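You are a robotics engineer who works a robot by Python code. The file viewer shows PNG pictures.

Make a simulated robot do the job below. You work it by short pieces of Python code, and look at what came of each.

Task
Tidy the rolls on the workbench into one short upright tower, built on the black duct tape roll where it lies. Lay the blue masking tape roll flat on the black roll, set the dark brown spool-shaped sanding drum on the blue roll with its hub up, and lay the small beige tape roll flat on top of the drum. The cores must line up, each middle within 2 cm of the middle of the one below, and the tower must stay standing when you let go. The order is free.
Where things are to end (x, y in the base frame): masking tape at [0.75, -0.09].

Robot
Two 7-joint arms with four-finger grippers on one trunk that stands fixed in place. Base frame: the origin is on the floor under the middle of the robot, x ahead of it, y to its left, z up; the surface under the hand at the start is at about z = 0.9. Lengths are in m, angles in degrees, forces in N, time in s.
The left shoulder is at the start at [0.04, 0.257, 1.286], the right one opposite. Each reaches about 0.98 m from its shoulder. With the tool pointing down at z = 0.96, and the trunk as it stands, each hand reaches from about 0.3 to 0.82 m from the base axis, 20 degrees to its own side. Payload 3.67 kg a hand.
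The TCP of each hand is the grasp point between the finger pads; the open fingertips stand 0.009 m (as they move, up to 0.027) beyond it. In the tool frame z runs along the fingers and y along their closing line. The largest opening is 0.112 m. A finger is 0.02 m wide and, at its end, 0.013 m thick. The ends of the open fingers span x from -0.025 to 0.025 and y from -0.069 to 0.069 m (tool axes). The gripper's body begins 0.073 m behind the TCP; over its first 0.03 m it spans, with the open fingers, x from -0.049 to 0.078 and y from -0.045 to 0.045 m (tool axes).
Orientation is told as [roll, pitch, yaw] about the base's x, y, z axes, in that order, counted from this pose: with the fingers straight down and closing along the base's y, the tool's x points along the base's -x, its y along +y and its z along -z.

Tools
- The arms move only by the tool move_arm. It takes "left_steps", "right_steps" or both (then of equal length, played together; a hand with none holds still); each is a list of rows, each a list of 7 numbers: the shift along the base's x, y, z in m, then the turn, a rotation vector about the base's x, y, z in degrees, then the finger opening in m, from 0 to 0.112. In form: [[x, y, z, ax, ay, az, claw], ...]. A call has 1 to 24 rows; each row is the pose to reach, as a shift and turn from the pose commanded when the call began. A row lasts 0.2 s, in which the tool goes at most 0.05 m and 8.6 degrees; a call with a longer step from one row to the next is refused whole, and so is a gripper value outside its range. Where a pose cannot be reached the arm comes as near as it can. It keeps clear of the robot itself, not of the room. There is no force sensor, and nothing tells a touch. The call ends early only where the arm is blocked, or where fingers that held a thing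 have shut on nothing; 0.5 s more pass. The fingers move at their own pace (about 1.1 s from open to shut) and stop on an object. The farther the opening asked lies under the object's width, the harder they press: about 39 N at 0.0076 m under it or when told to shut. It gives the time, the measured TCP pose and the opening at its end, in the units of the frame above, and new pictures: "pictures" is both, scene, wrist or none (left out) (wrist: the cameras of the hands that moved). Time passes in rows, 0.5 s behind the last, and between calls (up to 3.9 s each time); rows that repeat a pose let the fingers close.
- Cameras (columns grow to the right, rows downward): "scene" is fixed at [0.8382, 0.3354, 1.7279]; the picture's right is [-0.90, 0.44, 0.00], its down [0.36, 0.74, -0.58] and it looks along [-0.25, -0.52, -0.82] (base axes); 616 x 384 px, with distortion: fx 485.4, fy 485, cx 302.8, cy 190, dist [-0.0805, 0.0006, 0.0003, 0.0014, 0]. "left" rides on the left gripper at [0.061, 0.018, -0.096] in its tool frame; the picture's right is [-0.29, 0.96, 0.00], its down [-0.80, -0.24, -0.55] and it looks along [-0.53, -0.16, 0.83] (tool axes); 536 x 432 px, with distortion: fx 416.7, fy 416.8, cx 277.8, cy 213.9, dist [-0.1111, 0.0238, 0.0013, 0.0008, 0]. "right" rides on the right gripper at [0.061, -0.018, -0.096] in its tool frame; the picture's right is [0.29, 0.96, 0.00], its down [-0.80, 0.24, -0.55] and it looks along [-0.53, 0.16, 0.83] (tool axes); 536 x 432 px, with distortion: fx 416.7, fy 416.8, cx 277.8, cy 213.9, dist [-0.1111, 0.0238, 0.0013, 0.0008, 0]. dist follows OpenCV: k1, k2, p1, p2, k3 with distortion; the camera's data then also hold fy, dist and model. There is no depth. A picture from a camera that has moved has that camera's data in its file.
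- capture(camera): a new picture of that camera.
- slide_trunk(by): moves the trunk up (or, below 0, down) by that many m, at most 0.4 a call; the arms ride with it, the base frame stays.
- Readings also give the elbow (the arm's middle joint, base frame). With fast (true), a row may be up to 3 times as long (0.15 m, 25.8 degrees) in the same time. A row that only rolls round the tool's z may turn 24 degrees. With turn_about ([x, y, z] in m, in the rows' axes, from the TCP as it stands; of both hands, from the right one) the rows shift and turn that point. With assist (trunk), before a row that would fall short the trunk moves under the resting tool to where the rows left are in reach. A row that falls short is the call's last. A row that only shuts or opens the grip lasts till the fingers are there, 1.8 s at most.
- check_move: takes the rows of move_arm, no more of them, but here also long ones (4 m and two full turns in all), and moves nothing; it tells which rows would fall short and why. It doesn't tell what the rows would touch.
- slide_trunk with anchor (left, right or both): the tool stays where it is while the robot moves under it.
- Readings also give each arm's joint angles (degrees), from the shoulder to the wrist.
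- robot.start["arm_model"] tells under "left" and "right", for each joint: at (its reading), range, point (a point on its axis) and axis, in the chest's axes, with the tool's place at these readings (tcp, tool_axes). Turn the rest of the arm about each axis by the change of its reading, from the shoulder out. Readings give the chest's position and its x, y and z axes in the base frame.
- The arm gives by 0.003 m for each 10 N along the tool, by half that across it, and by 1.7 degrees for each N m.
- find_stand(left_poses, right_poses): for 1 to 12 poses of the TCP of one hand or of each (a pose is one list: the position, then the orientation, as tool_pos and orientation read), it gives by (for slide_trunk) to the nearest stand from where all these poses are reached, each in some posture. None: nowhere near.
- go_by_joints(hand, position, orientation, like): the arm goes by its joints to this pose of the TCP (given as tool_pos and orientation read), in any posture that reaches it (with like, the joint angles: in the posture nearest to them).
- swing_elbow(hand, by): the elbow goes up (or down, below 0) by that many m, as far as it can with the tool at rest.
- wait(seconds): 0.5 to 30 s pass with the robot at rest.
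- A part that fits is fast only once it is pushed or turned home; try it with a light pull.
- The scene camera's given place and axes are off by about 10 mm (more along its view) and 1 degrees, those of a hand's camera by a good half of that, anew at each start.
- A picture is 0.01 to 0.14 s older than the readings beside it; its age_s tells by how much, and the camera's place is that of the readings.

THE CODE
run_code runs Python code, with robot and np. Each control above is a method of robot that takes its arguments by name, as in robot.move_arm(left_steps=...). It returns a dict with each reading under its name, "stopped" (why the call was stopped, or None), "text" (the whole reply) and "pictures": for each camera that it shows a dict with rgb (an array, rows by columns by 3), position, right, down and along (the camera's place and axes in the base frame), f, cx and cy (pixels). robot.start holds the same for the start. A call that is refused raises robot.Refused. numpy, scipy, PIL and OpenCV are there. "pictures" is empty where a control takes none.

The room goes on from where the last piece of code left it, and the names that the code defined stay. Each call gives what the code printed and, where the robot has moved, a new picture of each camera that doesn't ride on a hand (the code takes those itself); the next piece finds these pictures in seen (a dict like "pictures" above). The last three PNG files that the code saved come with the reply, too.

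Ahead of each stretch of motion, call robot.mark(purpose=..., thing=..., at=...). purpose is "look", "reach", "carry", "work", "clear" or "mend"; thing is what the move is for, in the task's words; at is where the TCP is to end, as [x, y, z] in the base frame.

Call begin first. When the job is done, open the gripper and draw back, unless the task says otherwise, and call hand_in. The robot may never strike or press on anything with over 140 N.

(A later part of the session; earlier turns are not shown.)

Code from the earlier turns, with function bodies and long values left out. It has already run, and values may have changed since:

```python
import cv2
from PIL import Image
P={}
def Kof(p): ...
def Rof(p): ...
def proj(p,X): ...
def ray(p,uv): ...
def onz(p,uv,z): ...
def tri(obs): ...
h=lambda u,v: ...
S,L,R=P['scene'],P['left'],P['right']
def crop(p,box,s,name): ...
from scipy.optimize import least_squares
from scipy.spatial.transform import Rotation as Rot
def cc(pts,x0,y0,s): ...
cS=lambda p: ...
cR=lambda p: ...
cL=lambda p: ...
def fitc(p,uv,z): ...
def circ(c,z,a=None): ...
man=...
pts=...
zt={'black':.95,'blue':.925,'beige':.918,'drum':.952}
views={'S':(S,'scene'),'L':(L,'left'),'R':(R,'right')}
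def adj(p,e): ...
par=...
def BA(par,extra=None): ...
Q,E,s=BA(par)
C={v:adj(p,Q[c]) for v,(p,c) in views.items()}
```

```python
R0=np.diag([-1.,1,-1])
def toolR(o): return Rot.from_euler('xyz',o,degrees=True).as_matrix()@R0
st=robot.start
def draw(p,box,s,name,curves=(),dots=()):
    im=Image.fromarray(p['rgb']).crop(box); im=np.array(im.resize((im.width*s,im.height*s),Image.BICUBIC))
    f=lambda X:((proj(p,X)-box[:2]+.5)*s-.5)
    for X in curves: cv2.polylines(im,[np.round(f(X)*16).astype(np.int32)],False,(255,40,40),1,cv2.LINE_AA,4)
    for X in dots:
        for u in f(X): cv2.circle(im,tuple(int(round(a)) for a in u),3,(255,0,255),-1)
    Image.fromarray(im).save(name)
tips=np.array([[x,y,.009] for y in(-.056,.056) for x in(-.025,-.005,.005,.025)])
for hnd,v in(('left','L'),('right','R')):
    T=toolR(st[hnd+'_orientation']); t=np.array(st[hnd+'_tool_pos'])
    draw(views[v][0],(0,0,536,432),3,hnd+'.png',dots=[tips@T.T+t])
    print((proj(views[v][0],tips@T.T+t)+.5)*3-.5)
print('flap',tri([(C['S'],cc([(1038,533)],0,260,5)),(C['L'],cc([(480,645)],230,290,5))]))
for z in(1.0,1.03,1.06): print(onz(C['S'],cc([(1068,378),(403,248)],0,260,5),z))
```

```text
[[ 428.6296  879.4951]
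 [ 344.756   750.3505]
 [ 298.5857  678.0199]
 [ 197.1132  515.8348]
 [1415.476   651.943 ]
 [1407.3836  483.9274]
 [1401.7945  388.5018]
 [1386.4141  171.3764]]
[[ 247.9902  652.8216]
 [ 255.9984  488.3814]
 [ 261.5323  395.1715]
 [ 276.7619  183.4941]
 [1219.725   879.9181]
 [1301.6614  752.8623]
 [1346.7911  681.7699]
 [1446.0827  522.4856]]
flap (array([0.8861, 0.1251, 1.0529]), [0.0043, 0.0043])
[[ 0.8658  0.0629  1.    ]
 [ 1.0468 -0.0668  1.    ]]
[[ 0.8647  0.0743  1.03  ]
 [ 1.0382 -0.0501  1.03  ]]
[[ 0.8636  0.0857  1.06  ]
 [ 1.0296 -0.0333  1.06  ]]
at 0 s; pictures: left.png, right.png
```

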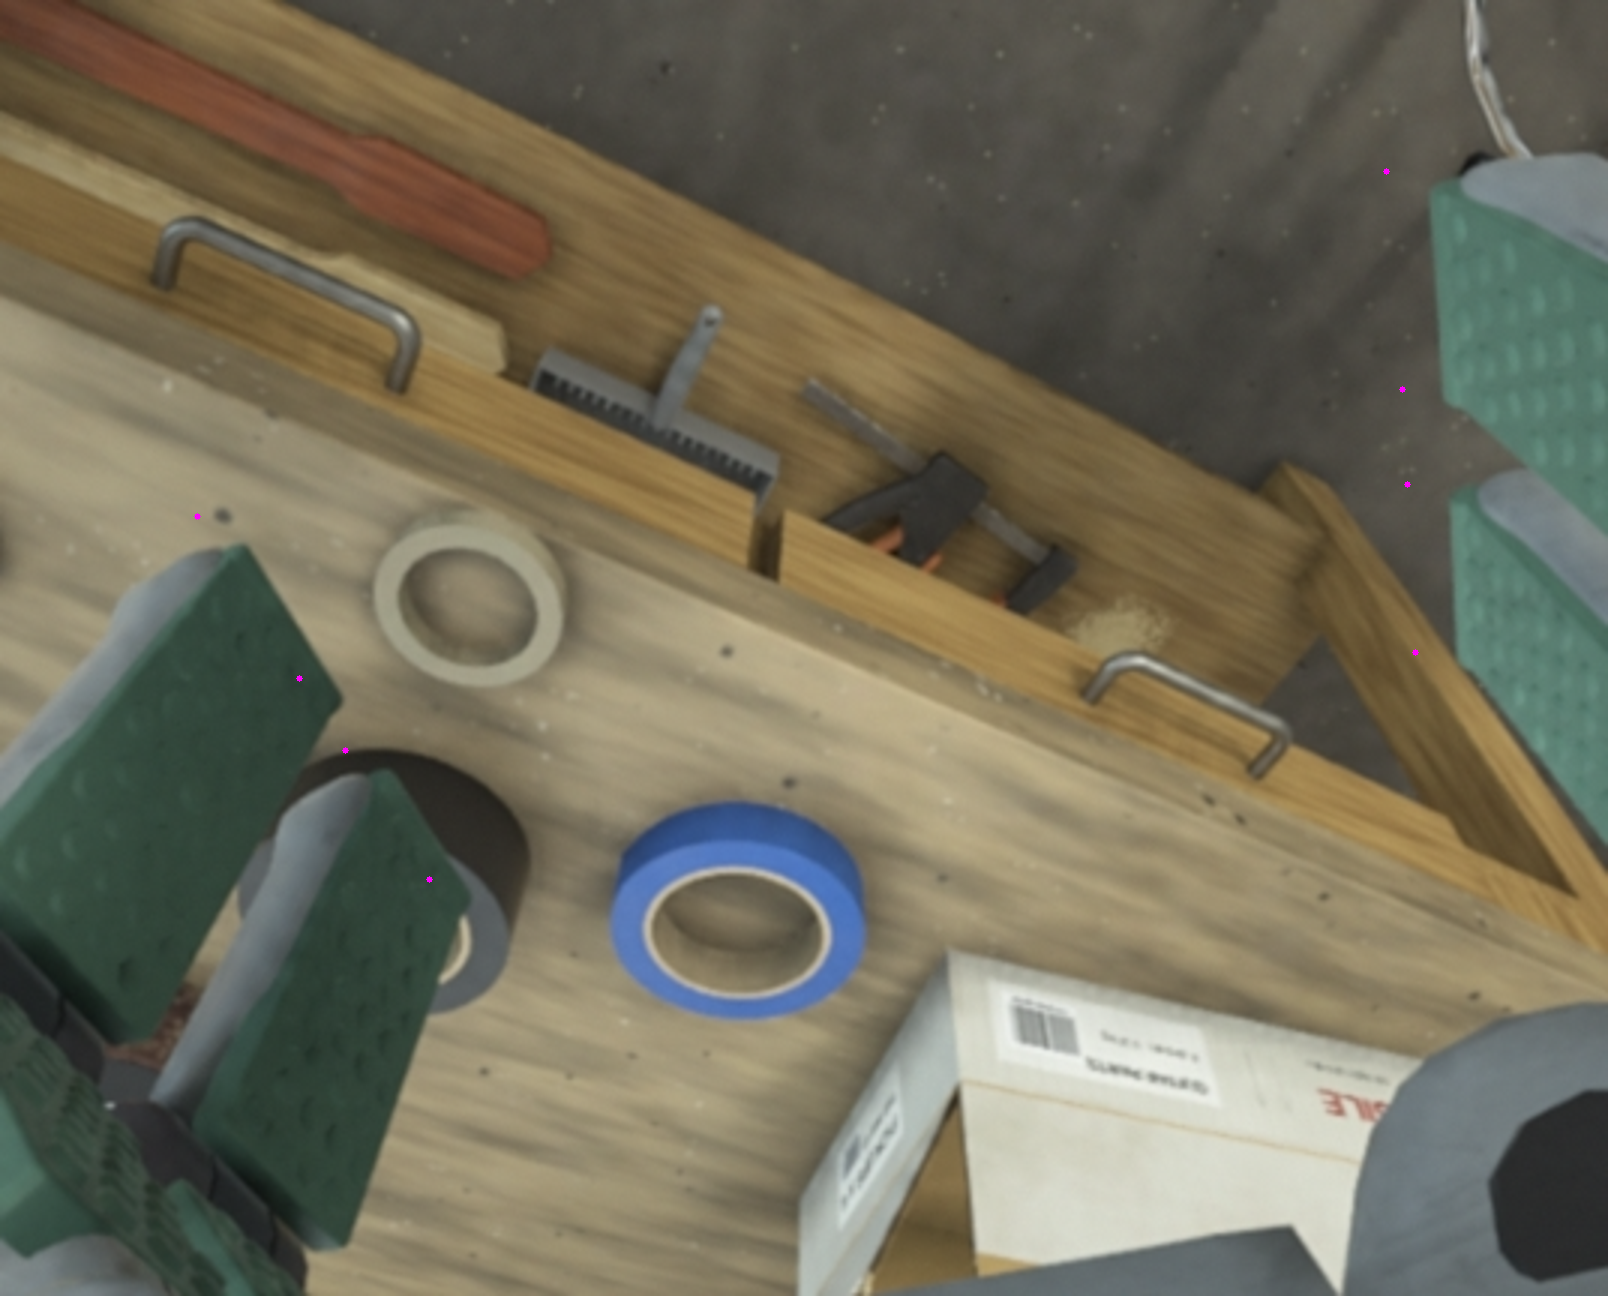

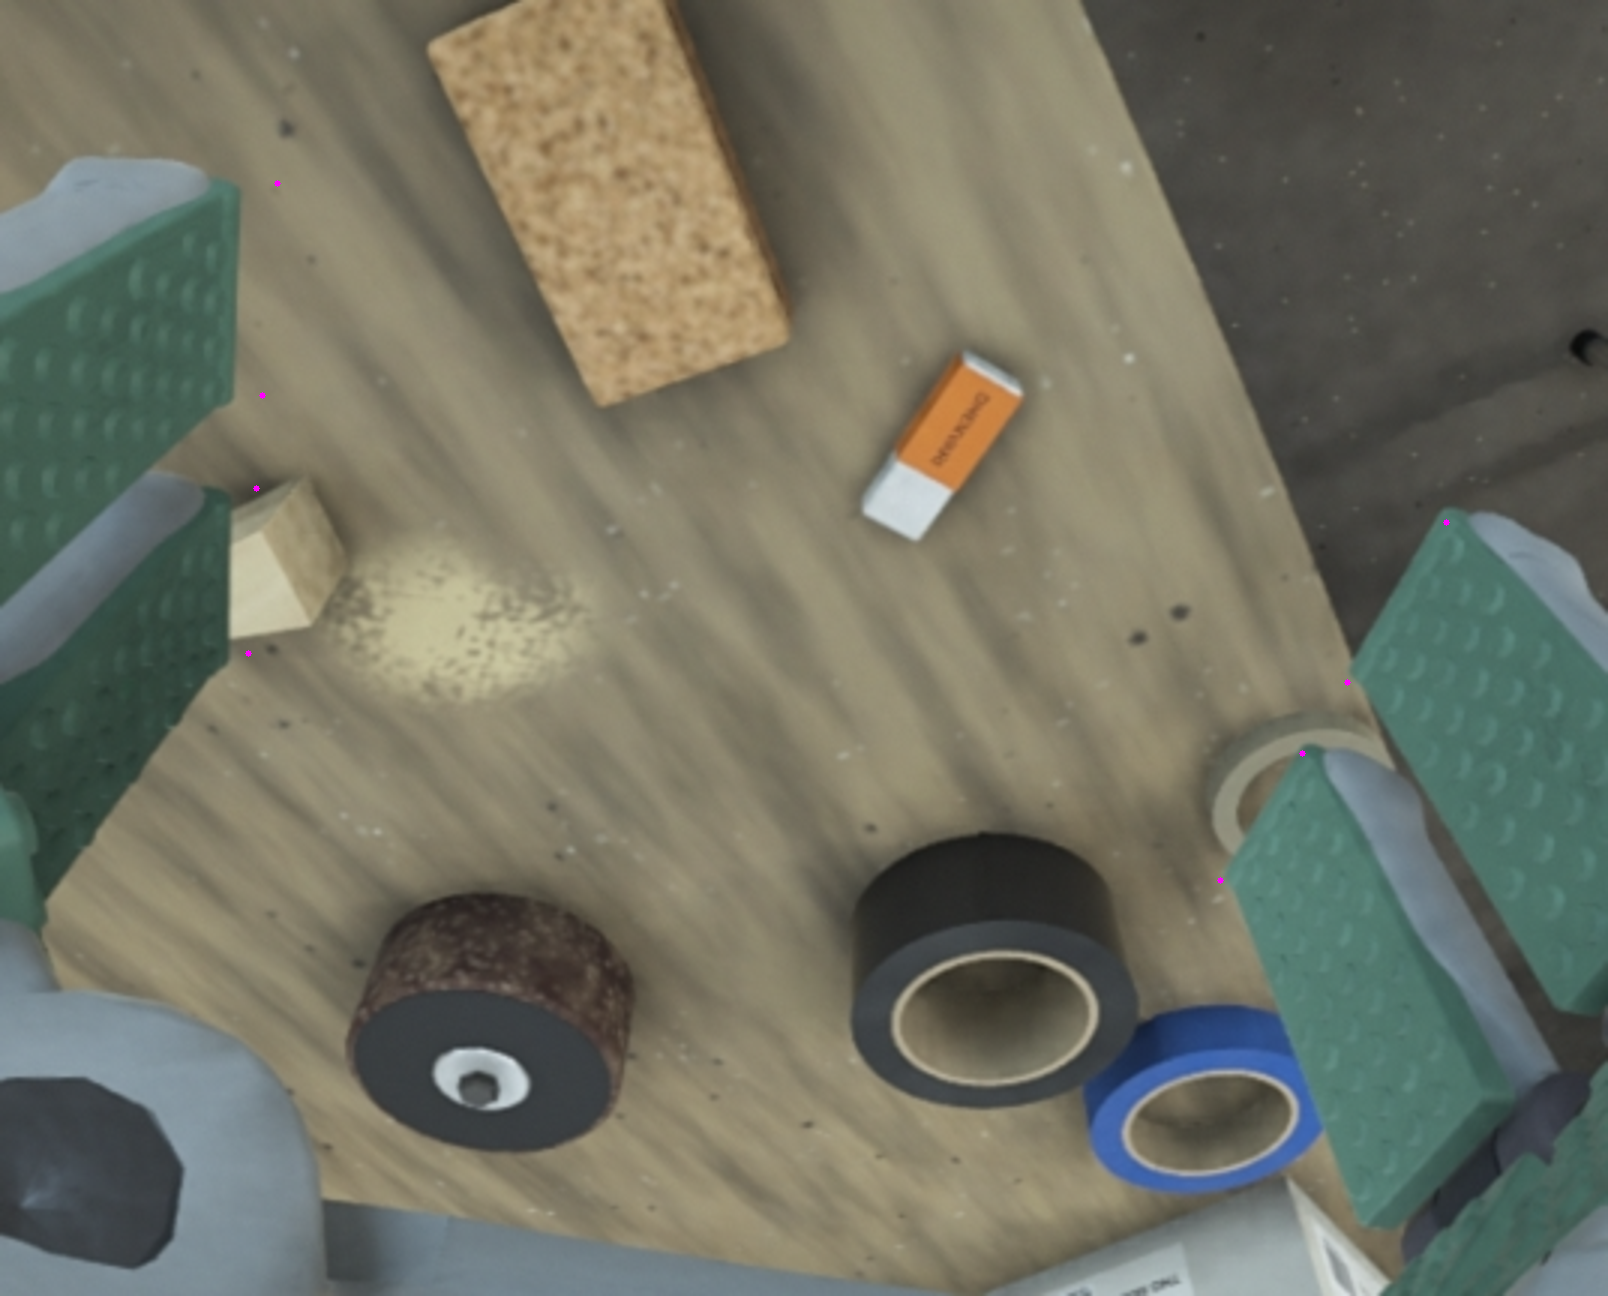

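```python
tipobs={'L':cc([(471,902),(388,772),(343,700),(243,545),(1458,662),(1450,493),(1444,398),(1431,188)],0,0,3),
        'R':cc([(229,660),(229,492),(234,402),(241,187),(1226,872),(1305,748),(1351,675),(1447,510)],0,0,3)}
poses={'L':(np.array(st['left_tool_pos']),toolR(st['left_orientation'])),'R':(np.array(st['right_tool_pos']),toolR(st['right_orientation']))}
for v in 'LR':
    t,T=poses[v]; p=views[v][0]; print((p['position']-t)@T, Rof(p)@T)
def extra(q,C):
    r=[]
    g=q['tip']; tp=tips.copy(); tp[:,1]+=np.sign(tp[:,1])*g[0]; tp[:,2]+=g[1]
    for v in 'LR':
        t,T=poses[v]; r+=list((proj(C[v],tp@T.T+t)-tipobs[v]).ravel()/1.5)
    r+=list(g/0.0007)
    return r
Q['tip']=[0,0]
Q,E,s=BA(Q,extra)
def show():
    print(s.cost,len(s.fun))
    for k in Q:
        if 'spot' not in k: print(k,Q[k],E[k])
show(); print(s.fun[-34:])
cmd={'left':(np.array(st['left_tool_pos']),toolR(st['left_orientation'])),'right':(np.array(st['right_tool_pos']),toolR(st['right_orientation']))}
def row(hand,pos,T,g):
    p0,T0=cmd[hand]; return [*map(float,np.array(pos)-p0),*map(float,Rot.from_matrix(T@T0.T).as_rotvec(degrees=True)),float(g)]
for tilt in(12,15,18):
    T=toolR([0,-tilt,10]); print(tilt,T[:,2],robot.check_move(left_steps=[row('left',[.77,.085,1.03],T,.05),row('left',[.805,.089,.935],T,.05),row('left',[.736,-.049,.985],T,.05)])['text'])
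for tilt in(14,17,20):
    T=toolR([0,-tilt,0]); tcp=np.array([.842,-.282,.955])-T@[.015,0,.027]
    print(tilt,tcp,robot.check_move(right_steps=[row('right',tcp+[-.03,0,.08],T,.05),row('right',tcp,T,.05)])['text'])
```

```text
[ 0.0596  0.0187 -0.0955] [[-0.286   0.9582  0.    ]
 [-0.7987 -0.2384 -0.5525]
 [-0.5295 -0.158   0.8334]]
[ 0.0614 -0.0177 -0.0971] [[ 0.2894  0.9573  0.0002]
 [-0.7976  0.2412 -0.5528]
 [-0.5293  0.1597  0.8333]]
33.3720147895065 222
zt [0.8983] [0.0019]
scene [-0.0039  0.0036 -0.0002 -0.0042 -0.0036  0.0093] [0.0039 0.0043 0.0032 0.0045 0.0042 0.0026]
left [-0.0033 -0.0009 -0.0013  0.0059 -0.0086  0.0102] [0.0006 0.0005 0.0009 0.0024 0.0037 0.0019]
right [ 0.0019  0.0001  0.0016 -0.0003 -0.0065  0.0136] [0.0004 0.0005 0.0009 0.0019 0.0027 0.0019]
black [ 0.7493 -0.0917  0.0477  0.0574  0.0398] [0.0018 0.0008 0.0004 0.0003 0.0003]
blue [0.8196 0.045  0.0251 0.0565 0.0396] [0.0021 0.001  0.0003 0.0003 0.0003]
beige [0.6373 0.0005 0.0124 0.0364 0.0264] [0.0014 0.0008 0.0004 0.0002 0.0002]
drum [ 0.8389 -0.285   0.05    0.0559  0.0206] [0.0023 0.0012 0.0005 0.0004 0.0003]
tip [ 0.0005 -0.0001] [0.0004 0.0007]
[-0.3427 -0.938  -0.1542 -0.1832 -0.2043  0.0771 -0.0777 -0.7362  0.0101 -0.2118  0.1678  0.5426  0.3548  0.7922  0.032   0.08   -0.2297 -0.1961  0.473
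  0.2095 -0.0069 -0.7547  0.4957 -0.6659 -0.5629  1.3042 -0.1496  0.0668 -0.4603  0.147   0.0442  0.5725  0.7292 -0.1004]
12 [ 0.2048  0.0361 -0.9781] every row is in reach
15 [ 0.2549  0.0449 -0.9659] every row is in reach
18 [ 0.3043  0.0537 -0.9511] every row is in reach
14 [ 0.85   -0.282   0.9848] right hand would fall short: row 1, 2 (row 1: joint 1, 2 at its end (1 is at the shoulder); short by 0.088 m and 3.0 degrees; the last pose is in reach with the trunk moved by -0.05 m; with assist the robot looks for a place from which the rows are in reach)
17 [ 0.8485 -0.282   0.9852] right hand would fall short: row 1, 2 (row 1: joint 1, 2 at its end (1 is at the shoulder); short by 0.076 m and 3.0 degrees; another posture of the arm reaches the last pose; with assist the robot looks for a place from which the rows are in reach)
20 [ 0.8469 -0.282   0.9855] right hand would fall short: row 1, 2 (row 1: joint 1, 2 at its end (1 is at the shoulder); short by 0.063 m and 2.0 degrees; another posture of the arm reaches the last pose; with assist the robot looks for a place from which the rows are in reach)
at 0 s; pictures: scene
```

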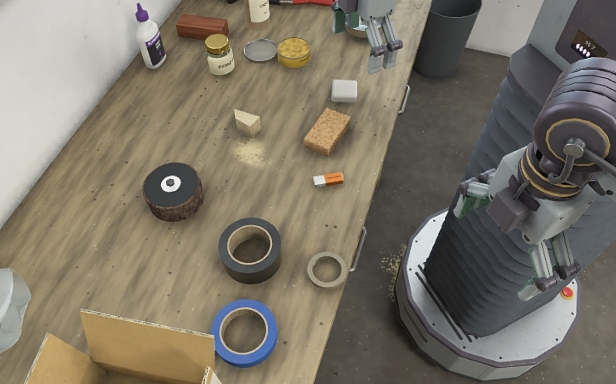

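```python
AM=st['arm_model']
def fk(hand,q,chest=None,full=False):
    m=AM[hand]; M=np.eye(4); pts_=[]
    for i in range(7):
        a=np.array(m['axis'][i]);a=a/np.linalg.norm(a); p=np.array(m['point'][i]); pts_.append((M@np.r_[p,1])[:3])
        Ri=Rot.from_rotvec(a*np.radians(q[i]-m['at'][i])).as_matrix(); A=np.eye(4);A[:3,:3]=Ri;A[:3,3]=p-Ri@p; M=M@A
    cp,ca=chest if chest is not None else (np.array(st['chest position']),np.array(st['chest axes']).T)
    t=cp+ca@(M@np.r_[m['tcp'],1])[:3]; T=ca@M[:3,:3]@np.array(m['tool_axes']).T
    return (t,T,np.array([cp+ca@p for p in pts_])) if full else (t,T)
print(fk('right',st['right_joint angles'],full=True))
r=robot.capture(camera='left'); print(r['text'])
for tilt in(8,10,11,12,13,14):
    T=toolR([0,-tilt,0]); tcp=np.array([.839,-.285,.955])-T@[.015,0,.027]
    print(tilt,robot.find_stand(right_poses=[[*map(float,tcp),0,-tilt,0]])['text'])
for tilt in(4,6,8,10):
    print('L',tilt,robot.find_stand(left_poses=[[.808,.087,.932,0,-tilt,10]])['text'])
crop(R,(110,290,220,392),12,'a.png'); crop(S,(138,156,210,226),16,'b.png')
```

```text
(array([ 0.4392, -0.247 ,  1.1792]), array([[-1.    ,  0.0007,  0.0051],
       [ 0.0007,  1.    , -0.0007],
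       [-0.0051, -0.0007, -1.    ]]), array([[ 0.04  , -0.1816,  1.2848],
       [ 0.04  , -0.2571,  1.2848],
       [ 0.0671, -0.3408,  1.3428],
       [ 0.1605, -0.5248,  1.4807],
       [ 0.2654, -0.4461,  1.4661],
       [ 0.438 , -0.2468,  1.4007],
       [ 0.4382, -0.2468,  1.3457]]))
taken
8 by: None
10 by: None
11 by: None
12 by: None
13 by: None
14 by: None
L 4 by: None
L 6 by: None
L 8 by: None
L 10 by: None
at 0 s; pictures: scene, a.png, b.png
```

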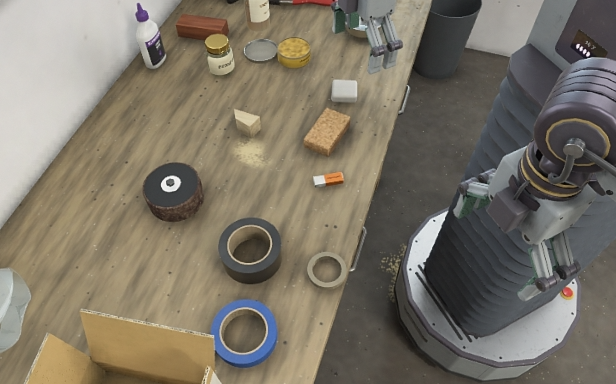

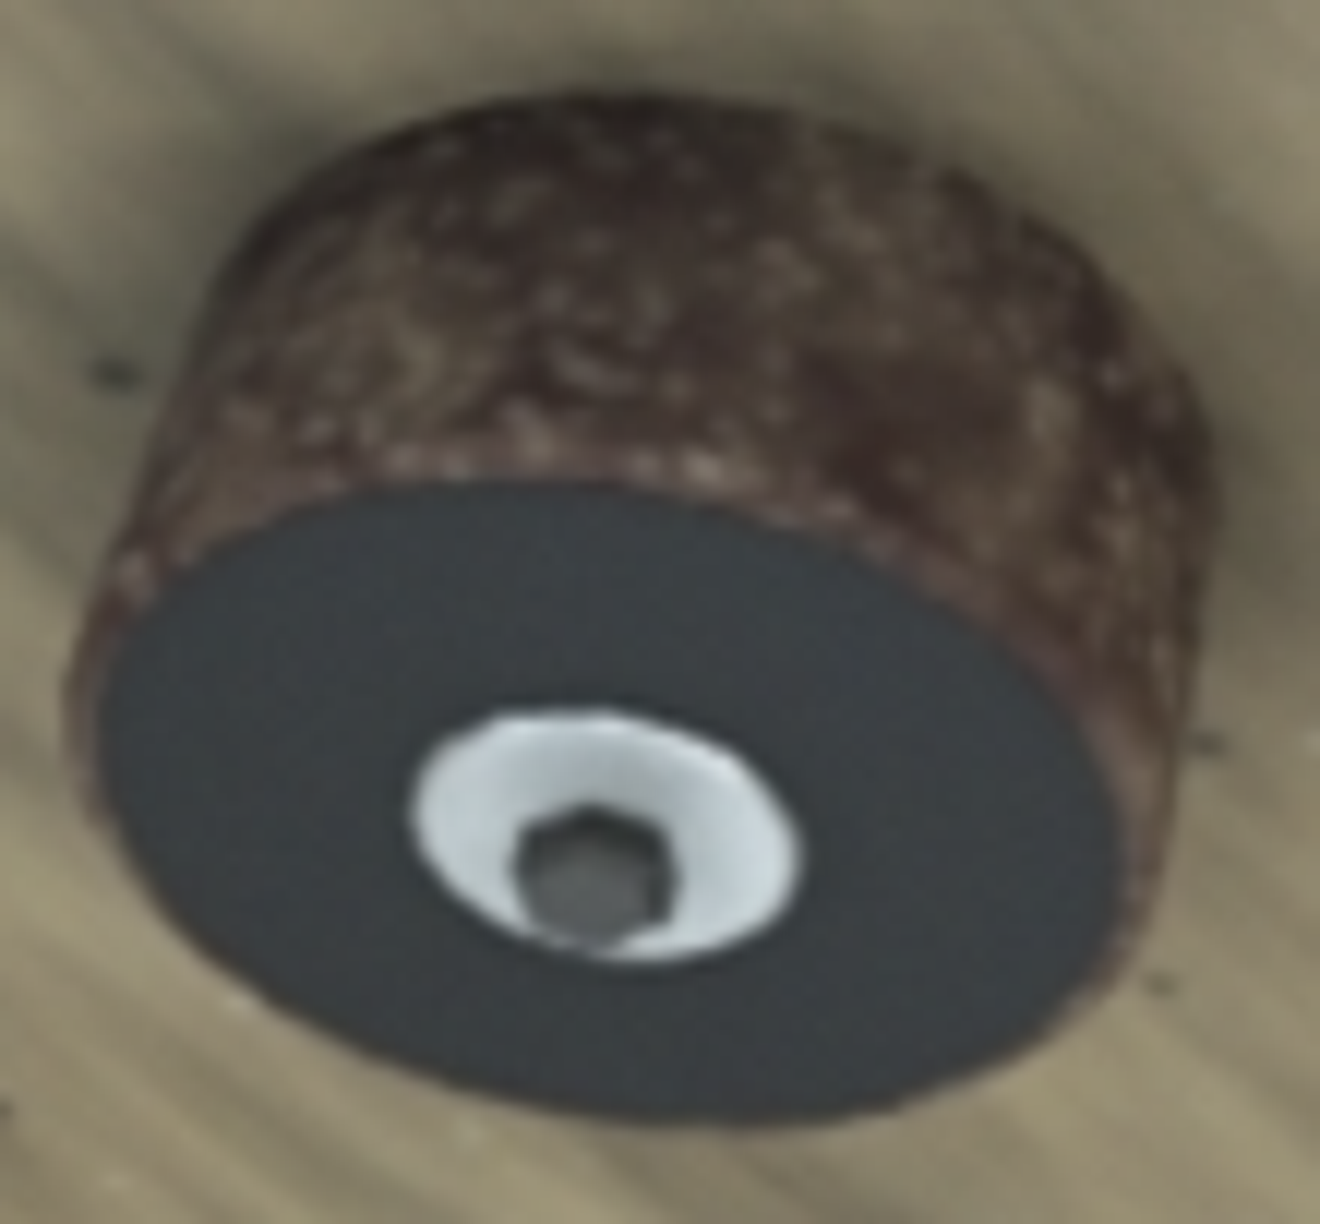

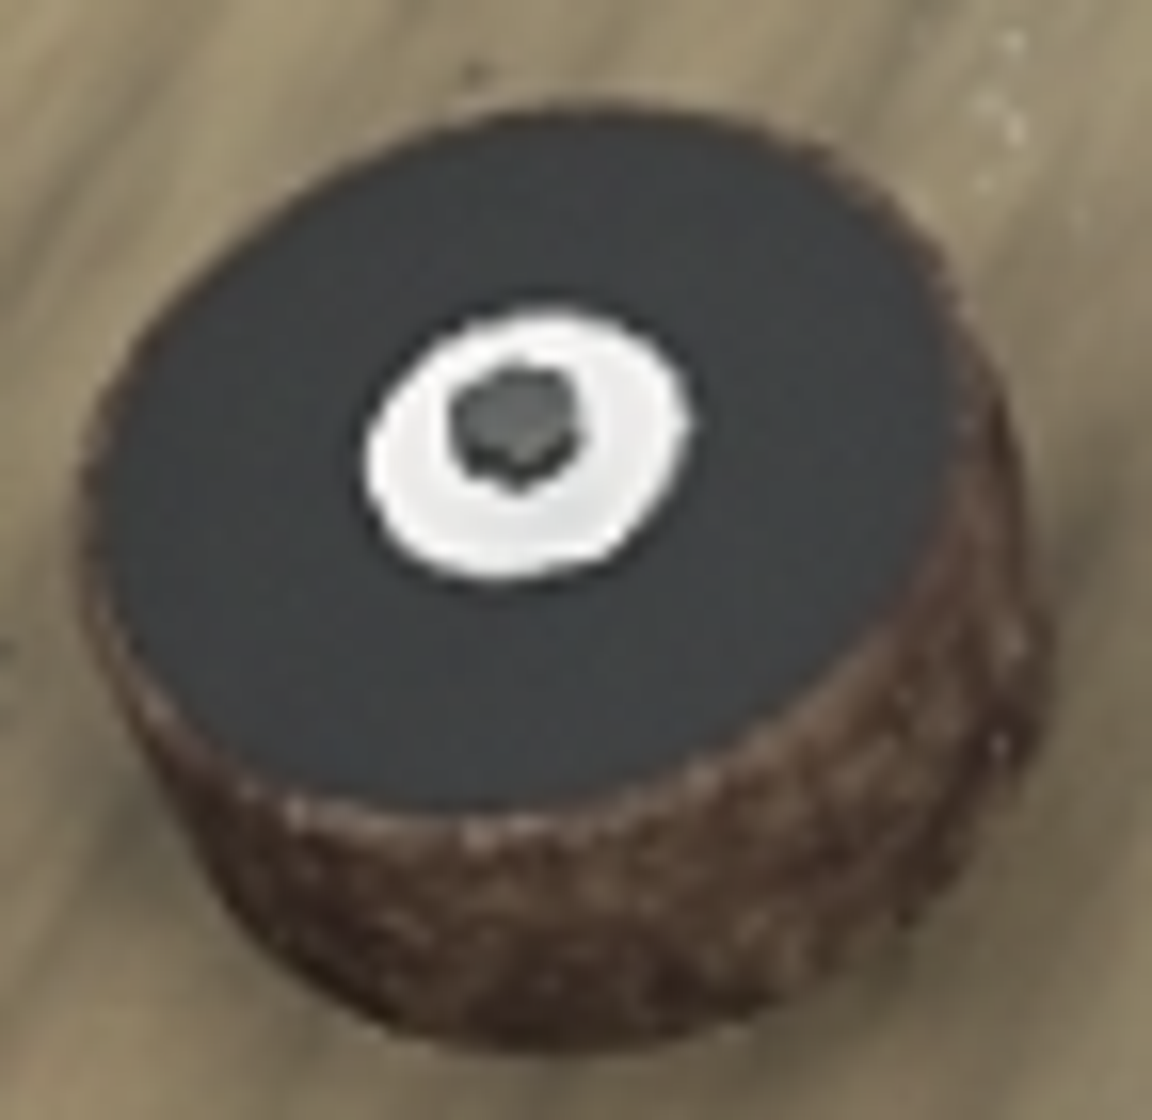

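```python
from scipy.spatial.transform import Slerp
from scipy.interpolate import PchipInterpolator
last=dict(st)
def cur(hand): return np.array(last[hand+'_tool_pos']),toolR(last[hand+'_orientation'])
def row(hand,pos,T,g):
    p0,T0=cur(hand); return [*map(float,np.array(pos)-p0),*map(float,Rot.from_matrix(T@T0.T).as_rotvec(degrees=True)),float(g)]
G={'left':.112,'right':.112}
def path(hand,wps,T1=None,g1=None,vmax=.04,n=None,gspan=(0,.8),tspan=(0,1)):
    p0,T0=cur(hand); T1=T0 if T1 is None else T1; g0=G[hand]; g1=g0 if g1 is None else g1
    W=np.array([p0]+[np.array(w,float) for w in wps]); d=np.r_[0,np.cumsum(np.linalg.norm(np.diff(W,axis=0),axis=1))]
    X=PchipInterpolator(d,W)(np.linspace(0,d[-1],400)); a=np.r_[0,np.cumsum(np.linalg.norm(np.diff(X,axis=0),axis=1))]
    ang=np.degrees(Rot.from_matrix(T1@T0.T).magnitude())/(tspan[1]-tspan[0])
    if n is None: n=int(min(24,max(3,np.ceil(1.5*a[-1]/vmax),np.ceil(1.5*ang/7.5))))
    sl=Slerp([0,1],Rot.from_matrix([T0,T1])); rows=[]
    for i in range(1,n+1):
        u=i/n; u=3*u*u-2*u**3
        p=[np.interp(u*a[-1],a,X[:,k]) for k in range(3)]
        f=lambda sp:float(np.clip((u-sp[0])/(sp[1]-sp[0]),0,1))
        rows.append(row(hand,p,sl(f(tspan)).as_matrix(),g0+(g1-g0)*f(gspan)))
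    return rows
def upd(r,hand=None):
    last.update({k:v for k,v in r.items() if k!='pictures'})
    print('stopped:',r['stopped']); print('\n'.join(l for l in r['text'].split('\n') if not(hand and l.startswith('left' if hand=='right' else 'right')) and not l.startswith('chest axes')))
    return r
def go(hand,rows,pictures='both'):
    r=robot.move_arm(**{hand+'_steps':rows},pictures=pictures); G[hand]=rows[-1][6]; return upd(r,hand)
yawB,tiltB=10,12
TB=toolR([0,-tiltB,yawB]); nB=TB[:,1]
wall=np.r_[Q['blue'][:2],0]+nB*0.0425
# pad middle 10 mm above the tip edge sits on the wall; lowest tip corner 3 mm over the bench
def graspB(wall,zt): 
    p=wall-TB@[0,0,.017]; p[2]=zt+.003-(TB@[.025,0,.027])[2]; return p
gB=graspB(wall,.899); preB=gB+[-.012,0,.06]; print(gB,preB)
robot.mark(purpose='reach',thing='blue masking tape roll',at=[float(x) for x in gB])
upd(robot.slide_trunk(by=-.12))
rows=path('left',[preB],TB,.052)
ck=robot.check_move(left_steps=rows+[row('left',gB,TB,.052)])['text']; print(ck)
if 'every row' in ck:
    r=go('left',rows); L1=r['pictures']['left']; S1=r['pictures']['scene']; rL1=r
    zt=Q['zt'][0]; b=Q['blue']
    draw(adj(L1,Q['left']),(0,0,536,432),3,'a.png',curves=[circ([b[0],b[1],b[3]],zt+b[2]),circ([b[0],b[1],b[4]],zt+b[2])])
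```

```text
[0.8087 0.0862 0.9336] [0.7967 0.0862 0.9936]
stopped: None
clock: 2.0
left_tool_pos: [0.5066, 0.1911, 1.0956]
left_orientation: [0.0, 0.1, 0.1]
left_grip_width: 0.1118
left_joint angles: [92.7, 49.6, -71.7, 108.8, 98.5, -108.6, 60.9]
left_elbow: [0.2924, 0.5025, 1.189]
right_tool_pos: [0.4435, -0.2471, 1.0584]
right_orientation: [0.0, -0.1, -0.1]
right_grip_width: 0.1122
right_joint angles: [-24.9, 127.5, 35.5, 123.4, -59.0, 75.9, -131.0]
right_elbow: [0.1599, -0.5213, 1.3634]
trunk travel left (down, up): [-0.287, 0.227]
chest position: [0.0045, -0.0007, 1.1647]
every row is in reach
stopped: None
clock: 5.7
left_tool_pos: [0.795, 0.0871, 0.9942]
left_orientation: [0.0, -11.9, 9.8]
left_grip_width: 0.051
left_joint angles: [92.3, 7.4, -85.9, 40.2, 80.0, -85.6, 42.7]
left_elbow: [0.3905, 0.2707, 1.1837]
left joints allow a turn about the tool's z of: [210.0, -130.0]
trunk travel left (down, up): [-0.287, 0.227]
chest position: [0.0057, -0.0011, 1.1669]
at 6 s; pictures: scene, a.png
```

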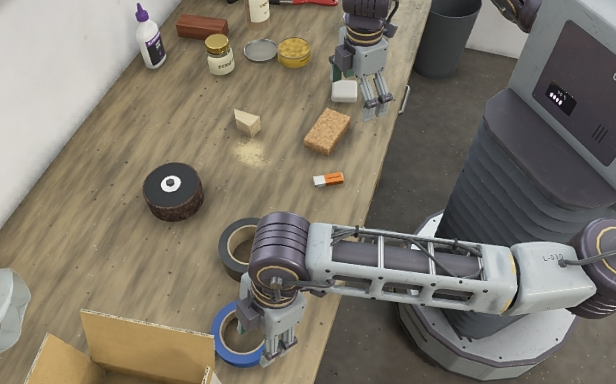

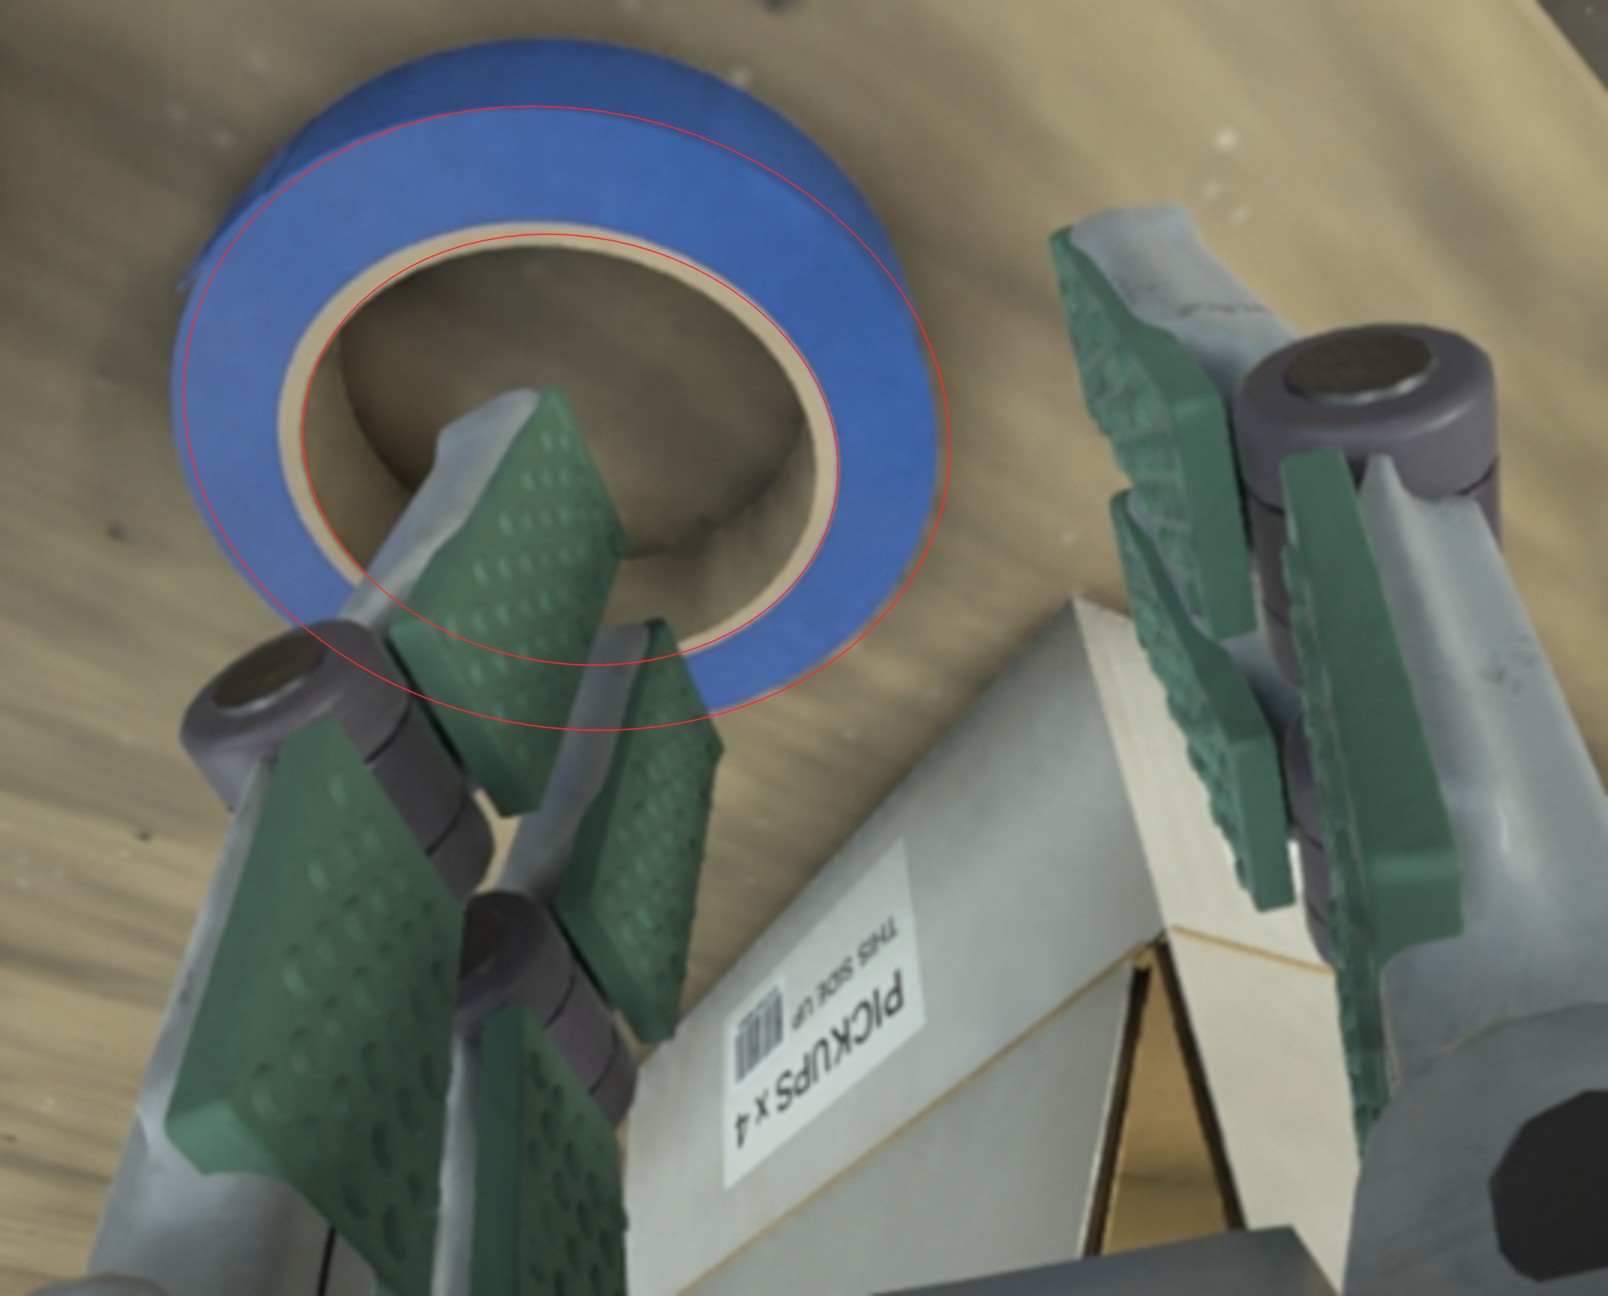

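```python
R1=robot.capture(camera='right')['pictures']['right']
views['L1']=(L1,'left'); views['R1']=(R1,'right')
c3=lambda p:cc(p,0,0,3)
man[('L1','blue','top')]=c3([(171,390),(520,104),(937,440),(850,632),(720,707),(260,590),(720,150),(330,149)])
man[('L1','blue','core')]=c3([(290,425),(540,233),(828,468),(720,632),(350,570),(720,285)])
man[('L1','blue','bot')]=c3([(545,38),(400,66),(720,80),(820,148)])
def mount(hand):
    sg=1 if hand=='left' else -1
    M=Rot.from_matrix(np.array([[-sg*.2877,.9577,0],[-.798,-sg*.2398,-.5526],[-.5294,-sg*.159,.8333]])).as_matrix()
    return dict(P[hand],position=np.array([.061,sg*.018,-.096]),right=M[0],down=M[1],along=M[2])
tipv=[('left',tipobs['L'],.1118,'t112'),('right',tipobs['R'],.1122,'t112'),
      ('left',c3([(724,746),(663,619),(629,549),(556,389),(1149,658),(1112,495),(1090,408),(1049,238)]),.051,'t51')]
def camof(q,v):
    p,c=views[v]; p=adj(p,q[c])
    return adj(p,q['n'+v]) if 'n'+v in q else p
def BA(par):
    par=dict(par); par.pop('tip',None)
    for v,(p,c) in views.items():
        if c!='scene': par.setdefault('n'+v,np.zeros(6))
    for t in tipv: par.setdefault(t[3],[0,.015])
    for k in pts: par.setdefault(k,list(onz(views[list(pts[k])[0]][0],list(pts[k].values())[0],.9)[0,:2]))
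    keys=list(par); sz=np.cumsum([0]+[len(par[k]) for k in keys])
    un=lambda x:{k:x[sz[i]:sz[i+1]] for i,k in enumerate(keys)}
    def res(x):
        q=un(x); r=[]; C={v:camof(q,v) for v in views}
        for (v,o,w),uv in man.items():
            c=q[o]; z=q['zt'][0]+(0 if w=='bot' else c[2])
            rad=c[3] if w in('top','bot') else c[5] if w=='face' else c[4]
            X=onz(C[v],uv,z); n=np.linalg.norm(X[:,:2]-c[:2],axis=1); dist=np.linalg.norm(X-C[v]['position'],axis=1)
            r+=list((n-rad)/(dist/450*0.5)/max(1,np.sqrt(len(uv)/12)))
        for k,o in pts.items():
            for v,uv in o.items(): r+=list((proj(C[v],[*q[k],q['zt'][0]])-uv).ravel()/0.5)
        for c,s in(('scene',1),('left',.6),('right',.6)): r+=list(q[c][:3]/(0.007*s))+list(q[c][3:]/np.radians(.8*s))
        for v in views:
            if 'n'+v in q: r+=list(q['n'+v][:3]/.0007)+list(q['n'+v][3:]/np.radians(.12))
        for hand,uv,g,k in tipv:
            tp=tips.copy(); tp[:,1]=np.sign(tp[:,1])*(g/2+q[k][0]); tp[:,2]=q[k][1]
            r+=list(np.nan_to_num((proj(adj(mount(hand),q[hand]),tp)-uv).ravel()/1.2)); r.append(q[k][0]/.0006)
        r+=[(q['t112'][1]-.009)/.0005,(q['zt'][0]-.9)/.005]+list((q['black'][:2]-[.75,-.09])/.005)
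        return np.array(r)
    s=least_squares(res,np.concatenate([par[k] for k in keys]),x_scale=.01,loss='soft_l1',f_scale=2)
    cov=np.linalg.pinv(s.jac.T@s.jac); return un(s.x),un(np.sqrt(np.diag(cov))),s
Q,E,s=BA(Q); show()
zt=Q['zt'][0]
draw(camof(Q,'R1'),(0,0,536,432),3,'a.png',curves=[circ([b[0],b[1],b[3]],zt+b[2]) for b in (Q['drum'],Q['black'])])
# length of the distal pad
m=adj(mount('left'),Q['left'])
for uv,y in((c3([(345,1245)]),-.0565),(c3([(672,1038)]),-.026),(c3([(540,811)]),-.026),(c3([(412,619)]),-.026),(c3([(333,722)]),-.026)):
    d=ray(m,uv)[0]; print(m['position']+d*(y-m['position'][1])/d[1])
```

```text
63.0085672470154 282
zt [0.8973] [0.0011]
scene [-0.0031  0.0035 -0.0014 -0.0046 -0.0055  0.0114] [0.0039 0.0042 0.0021 0.0045 0.0043 0.0027]
left [-0.002  -0.0004  0.      0.0052 -0.0099  0.0113] [0.0005 0.0004 0.0007 0.0026 0.0032 0.0018]
right [ 0.0029  0.0006  0.0005  0.0006 -0.01    0.0146] [0.0005 0.0005 0.0007 0.0027 0.0032 0.0019]
black [ 0.7505 -0.0925  0.0479  0.0575  0.0399] [0.0009 0.0007 0.0003 0.0002 0.0002]
blue [0.8211 0.0443 0.0249 0.0565 0.04  ] [0.001  0.0007 0.0003 0.0002 0.0002]
beige [0.6384 0.0002 0.0125 0.0364 0.0265] [0.0008 0.0007 0.0004 0.0002 0.0002]
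drum [ 0.8403 -0.2867  0.0513  0.0561  0.0205] [0.0014 0.001  0.0006 0.0003 0.0003]
nL [-0.0001 -0.     -0.0001  0.0005 -0.001  -0.0003] [0.0007 0.0006 0.0006 0.0018 0.0019 0.0018]
nR [-0.0001 -0.0001  0.0002  0.0005 -0.0006 -0.    ] [0.0007 0.0006 0.0007 0.002  0.002  0.0018]
nL1 [ 0.0001  0.0001 -0.0002 -0.0004  0.0007  0.0005] [0.0006 0.0006 0.0007 0.0018 0.002  0.0021]
nR1 [ 0. -0.  0.  0. -0. -0.] [0.0007 0.0007 0.0007 0.0021 0.0021 0.0021]
t112 [0.0004 0.009 ] [0.0003 0.0005]
t51 [0.0006 0.0256] [0.0002 0.0007]
[-0.0231 -0.0565 -0.0362]
[-0.0214 -0.026  -0.0211]
[ 0.0068 -0.026  -0.0207]
[ 0.0271 -0.026  -0.0228]
[ 0.0288 -0.026  -0.0369]
at 6 s; pictures: a.png
```

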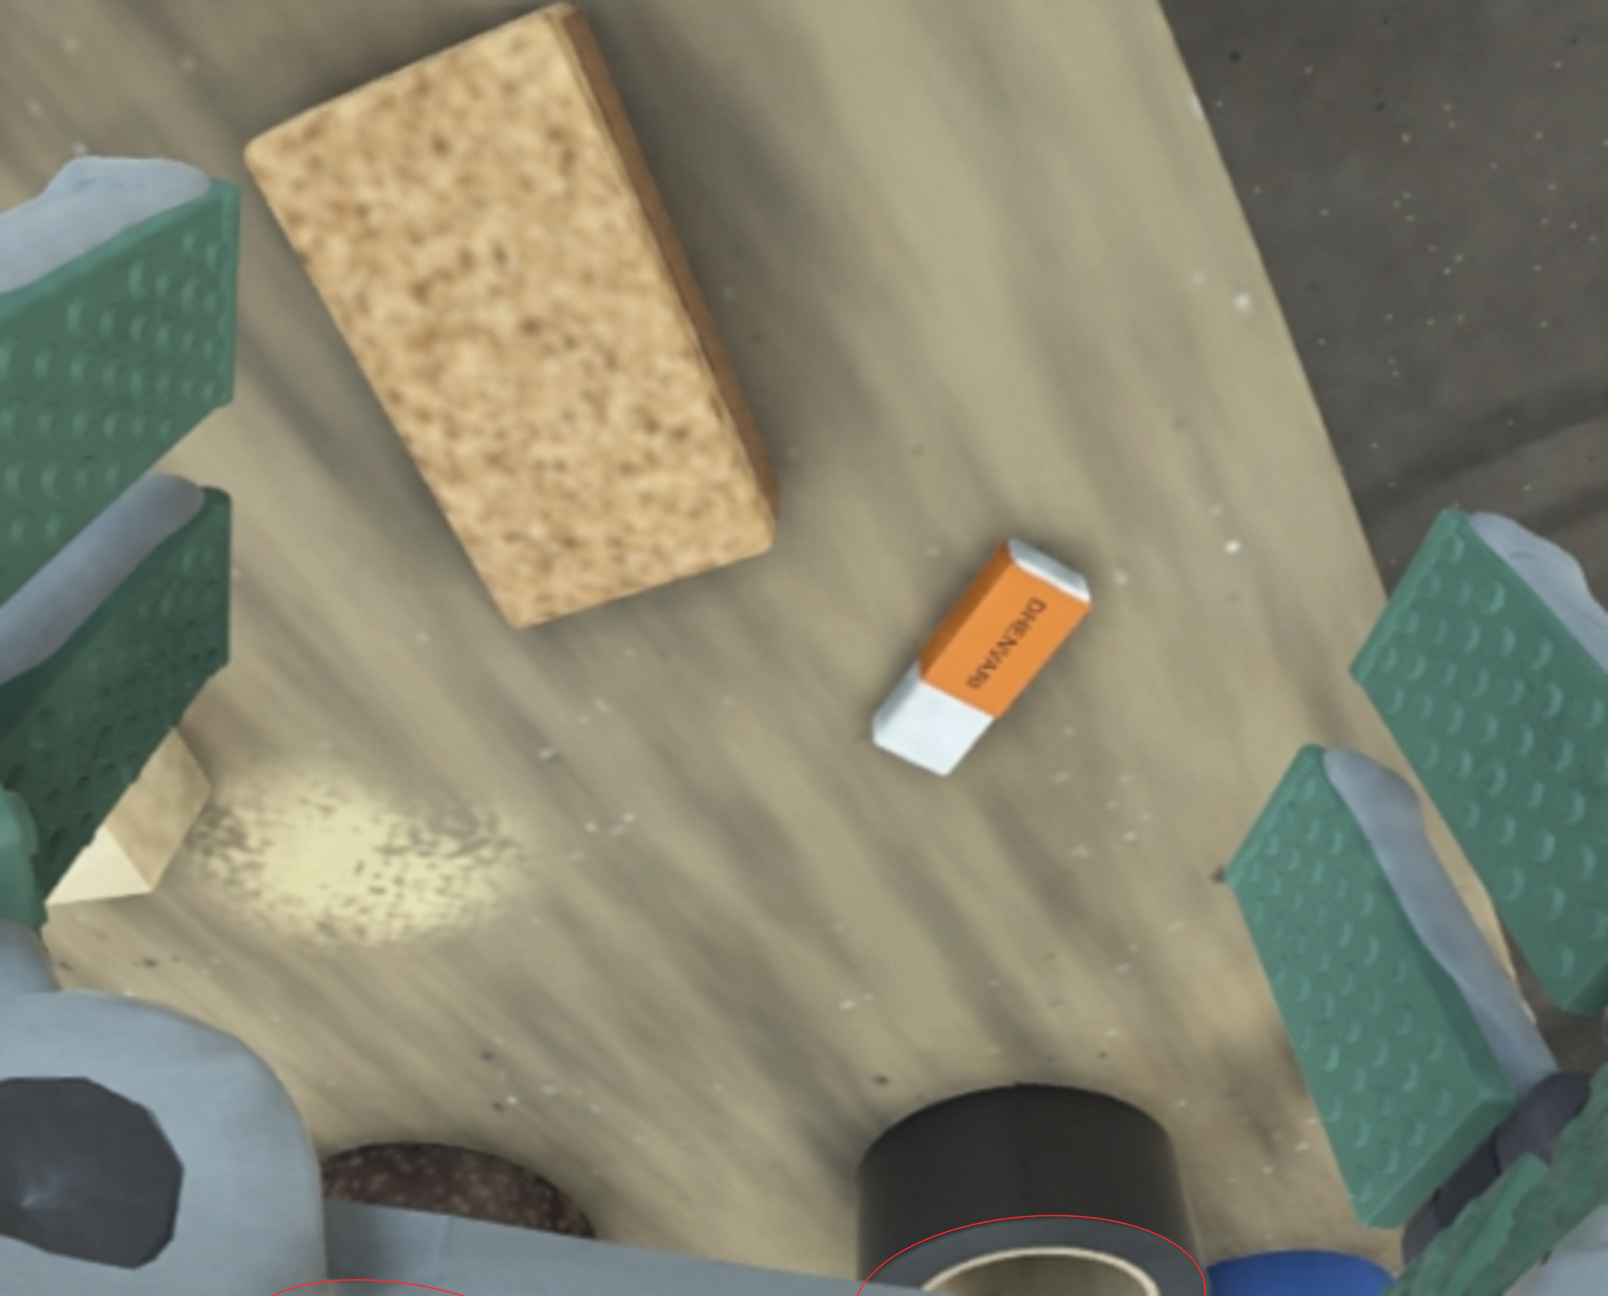

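```python
wall=np.r_[Q['blue'][:2],0]+nB*0.0418
gB=graspB(wall,.8985); print(gB)
robot.mark(purpose='reach',thing='blue masking tape roll',at=[float(x) for x in gB])
rows=path('left',[gB+[-.001,0,.028],gB],TB,.052,n=5)
rows+=[row('left',gB,TB,.018)]
r=go('left',rows); L2=r['pictures']['left']; zt=Q['zt'][0]; b=Q['blue']
draw(adj(L2,Q['left']),(0,0,536,432),3,'a.png',curves=[circ([b[0],b[1],b[3]],zt+b[2]),circ([b[0],b[1],b[4]],zt+b[2])])
```

```text
[0.8104 0.0849 0.9331]
stopped: None
clock: 8.0
left_tool_pos: [0.8102, 0.0835, 0.9312]
left_orientation: [0.0, -11.9, 10.1]
left_grip_width: 0.028
left_joint angles: [87.7, 2.3, -85.7, 30.8, 77.6, -80.6, 39.2]
left_elbow: [0.3919, 0.2384, 1.1542]
left joints allow a turn about the tool's z of: [210.0, -130.0]
trunk travel left (down, up): [-0.287, 0.227]
chest position: [0.0059, -0.0013, 1.1669]
at 8 s; pictures: scene, a.png
```

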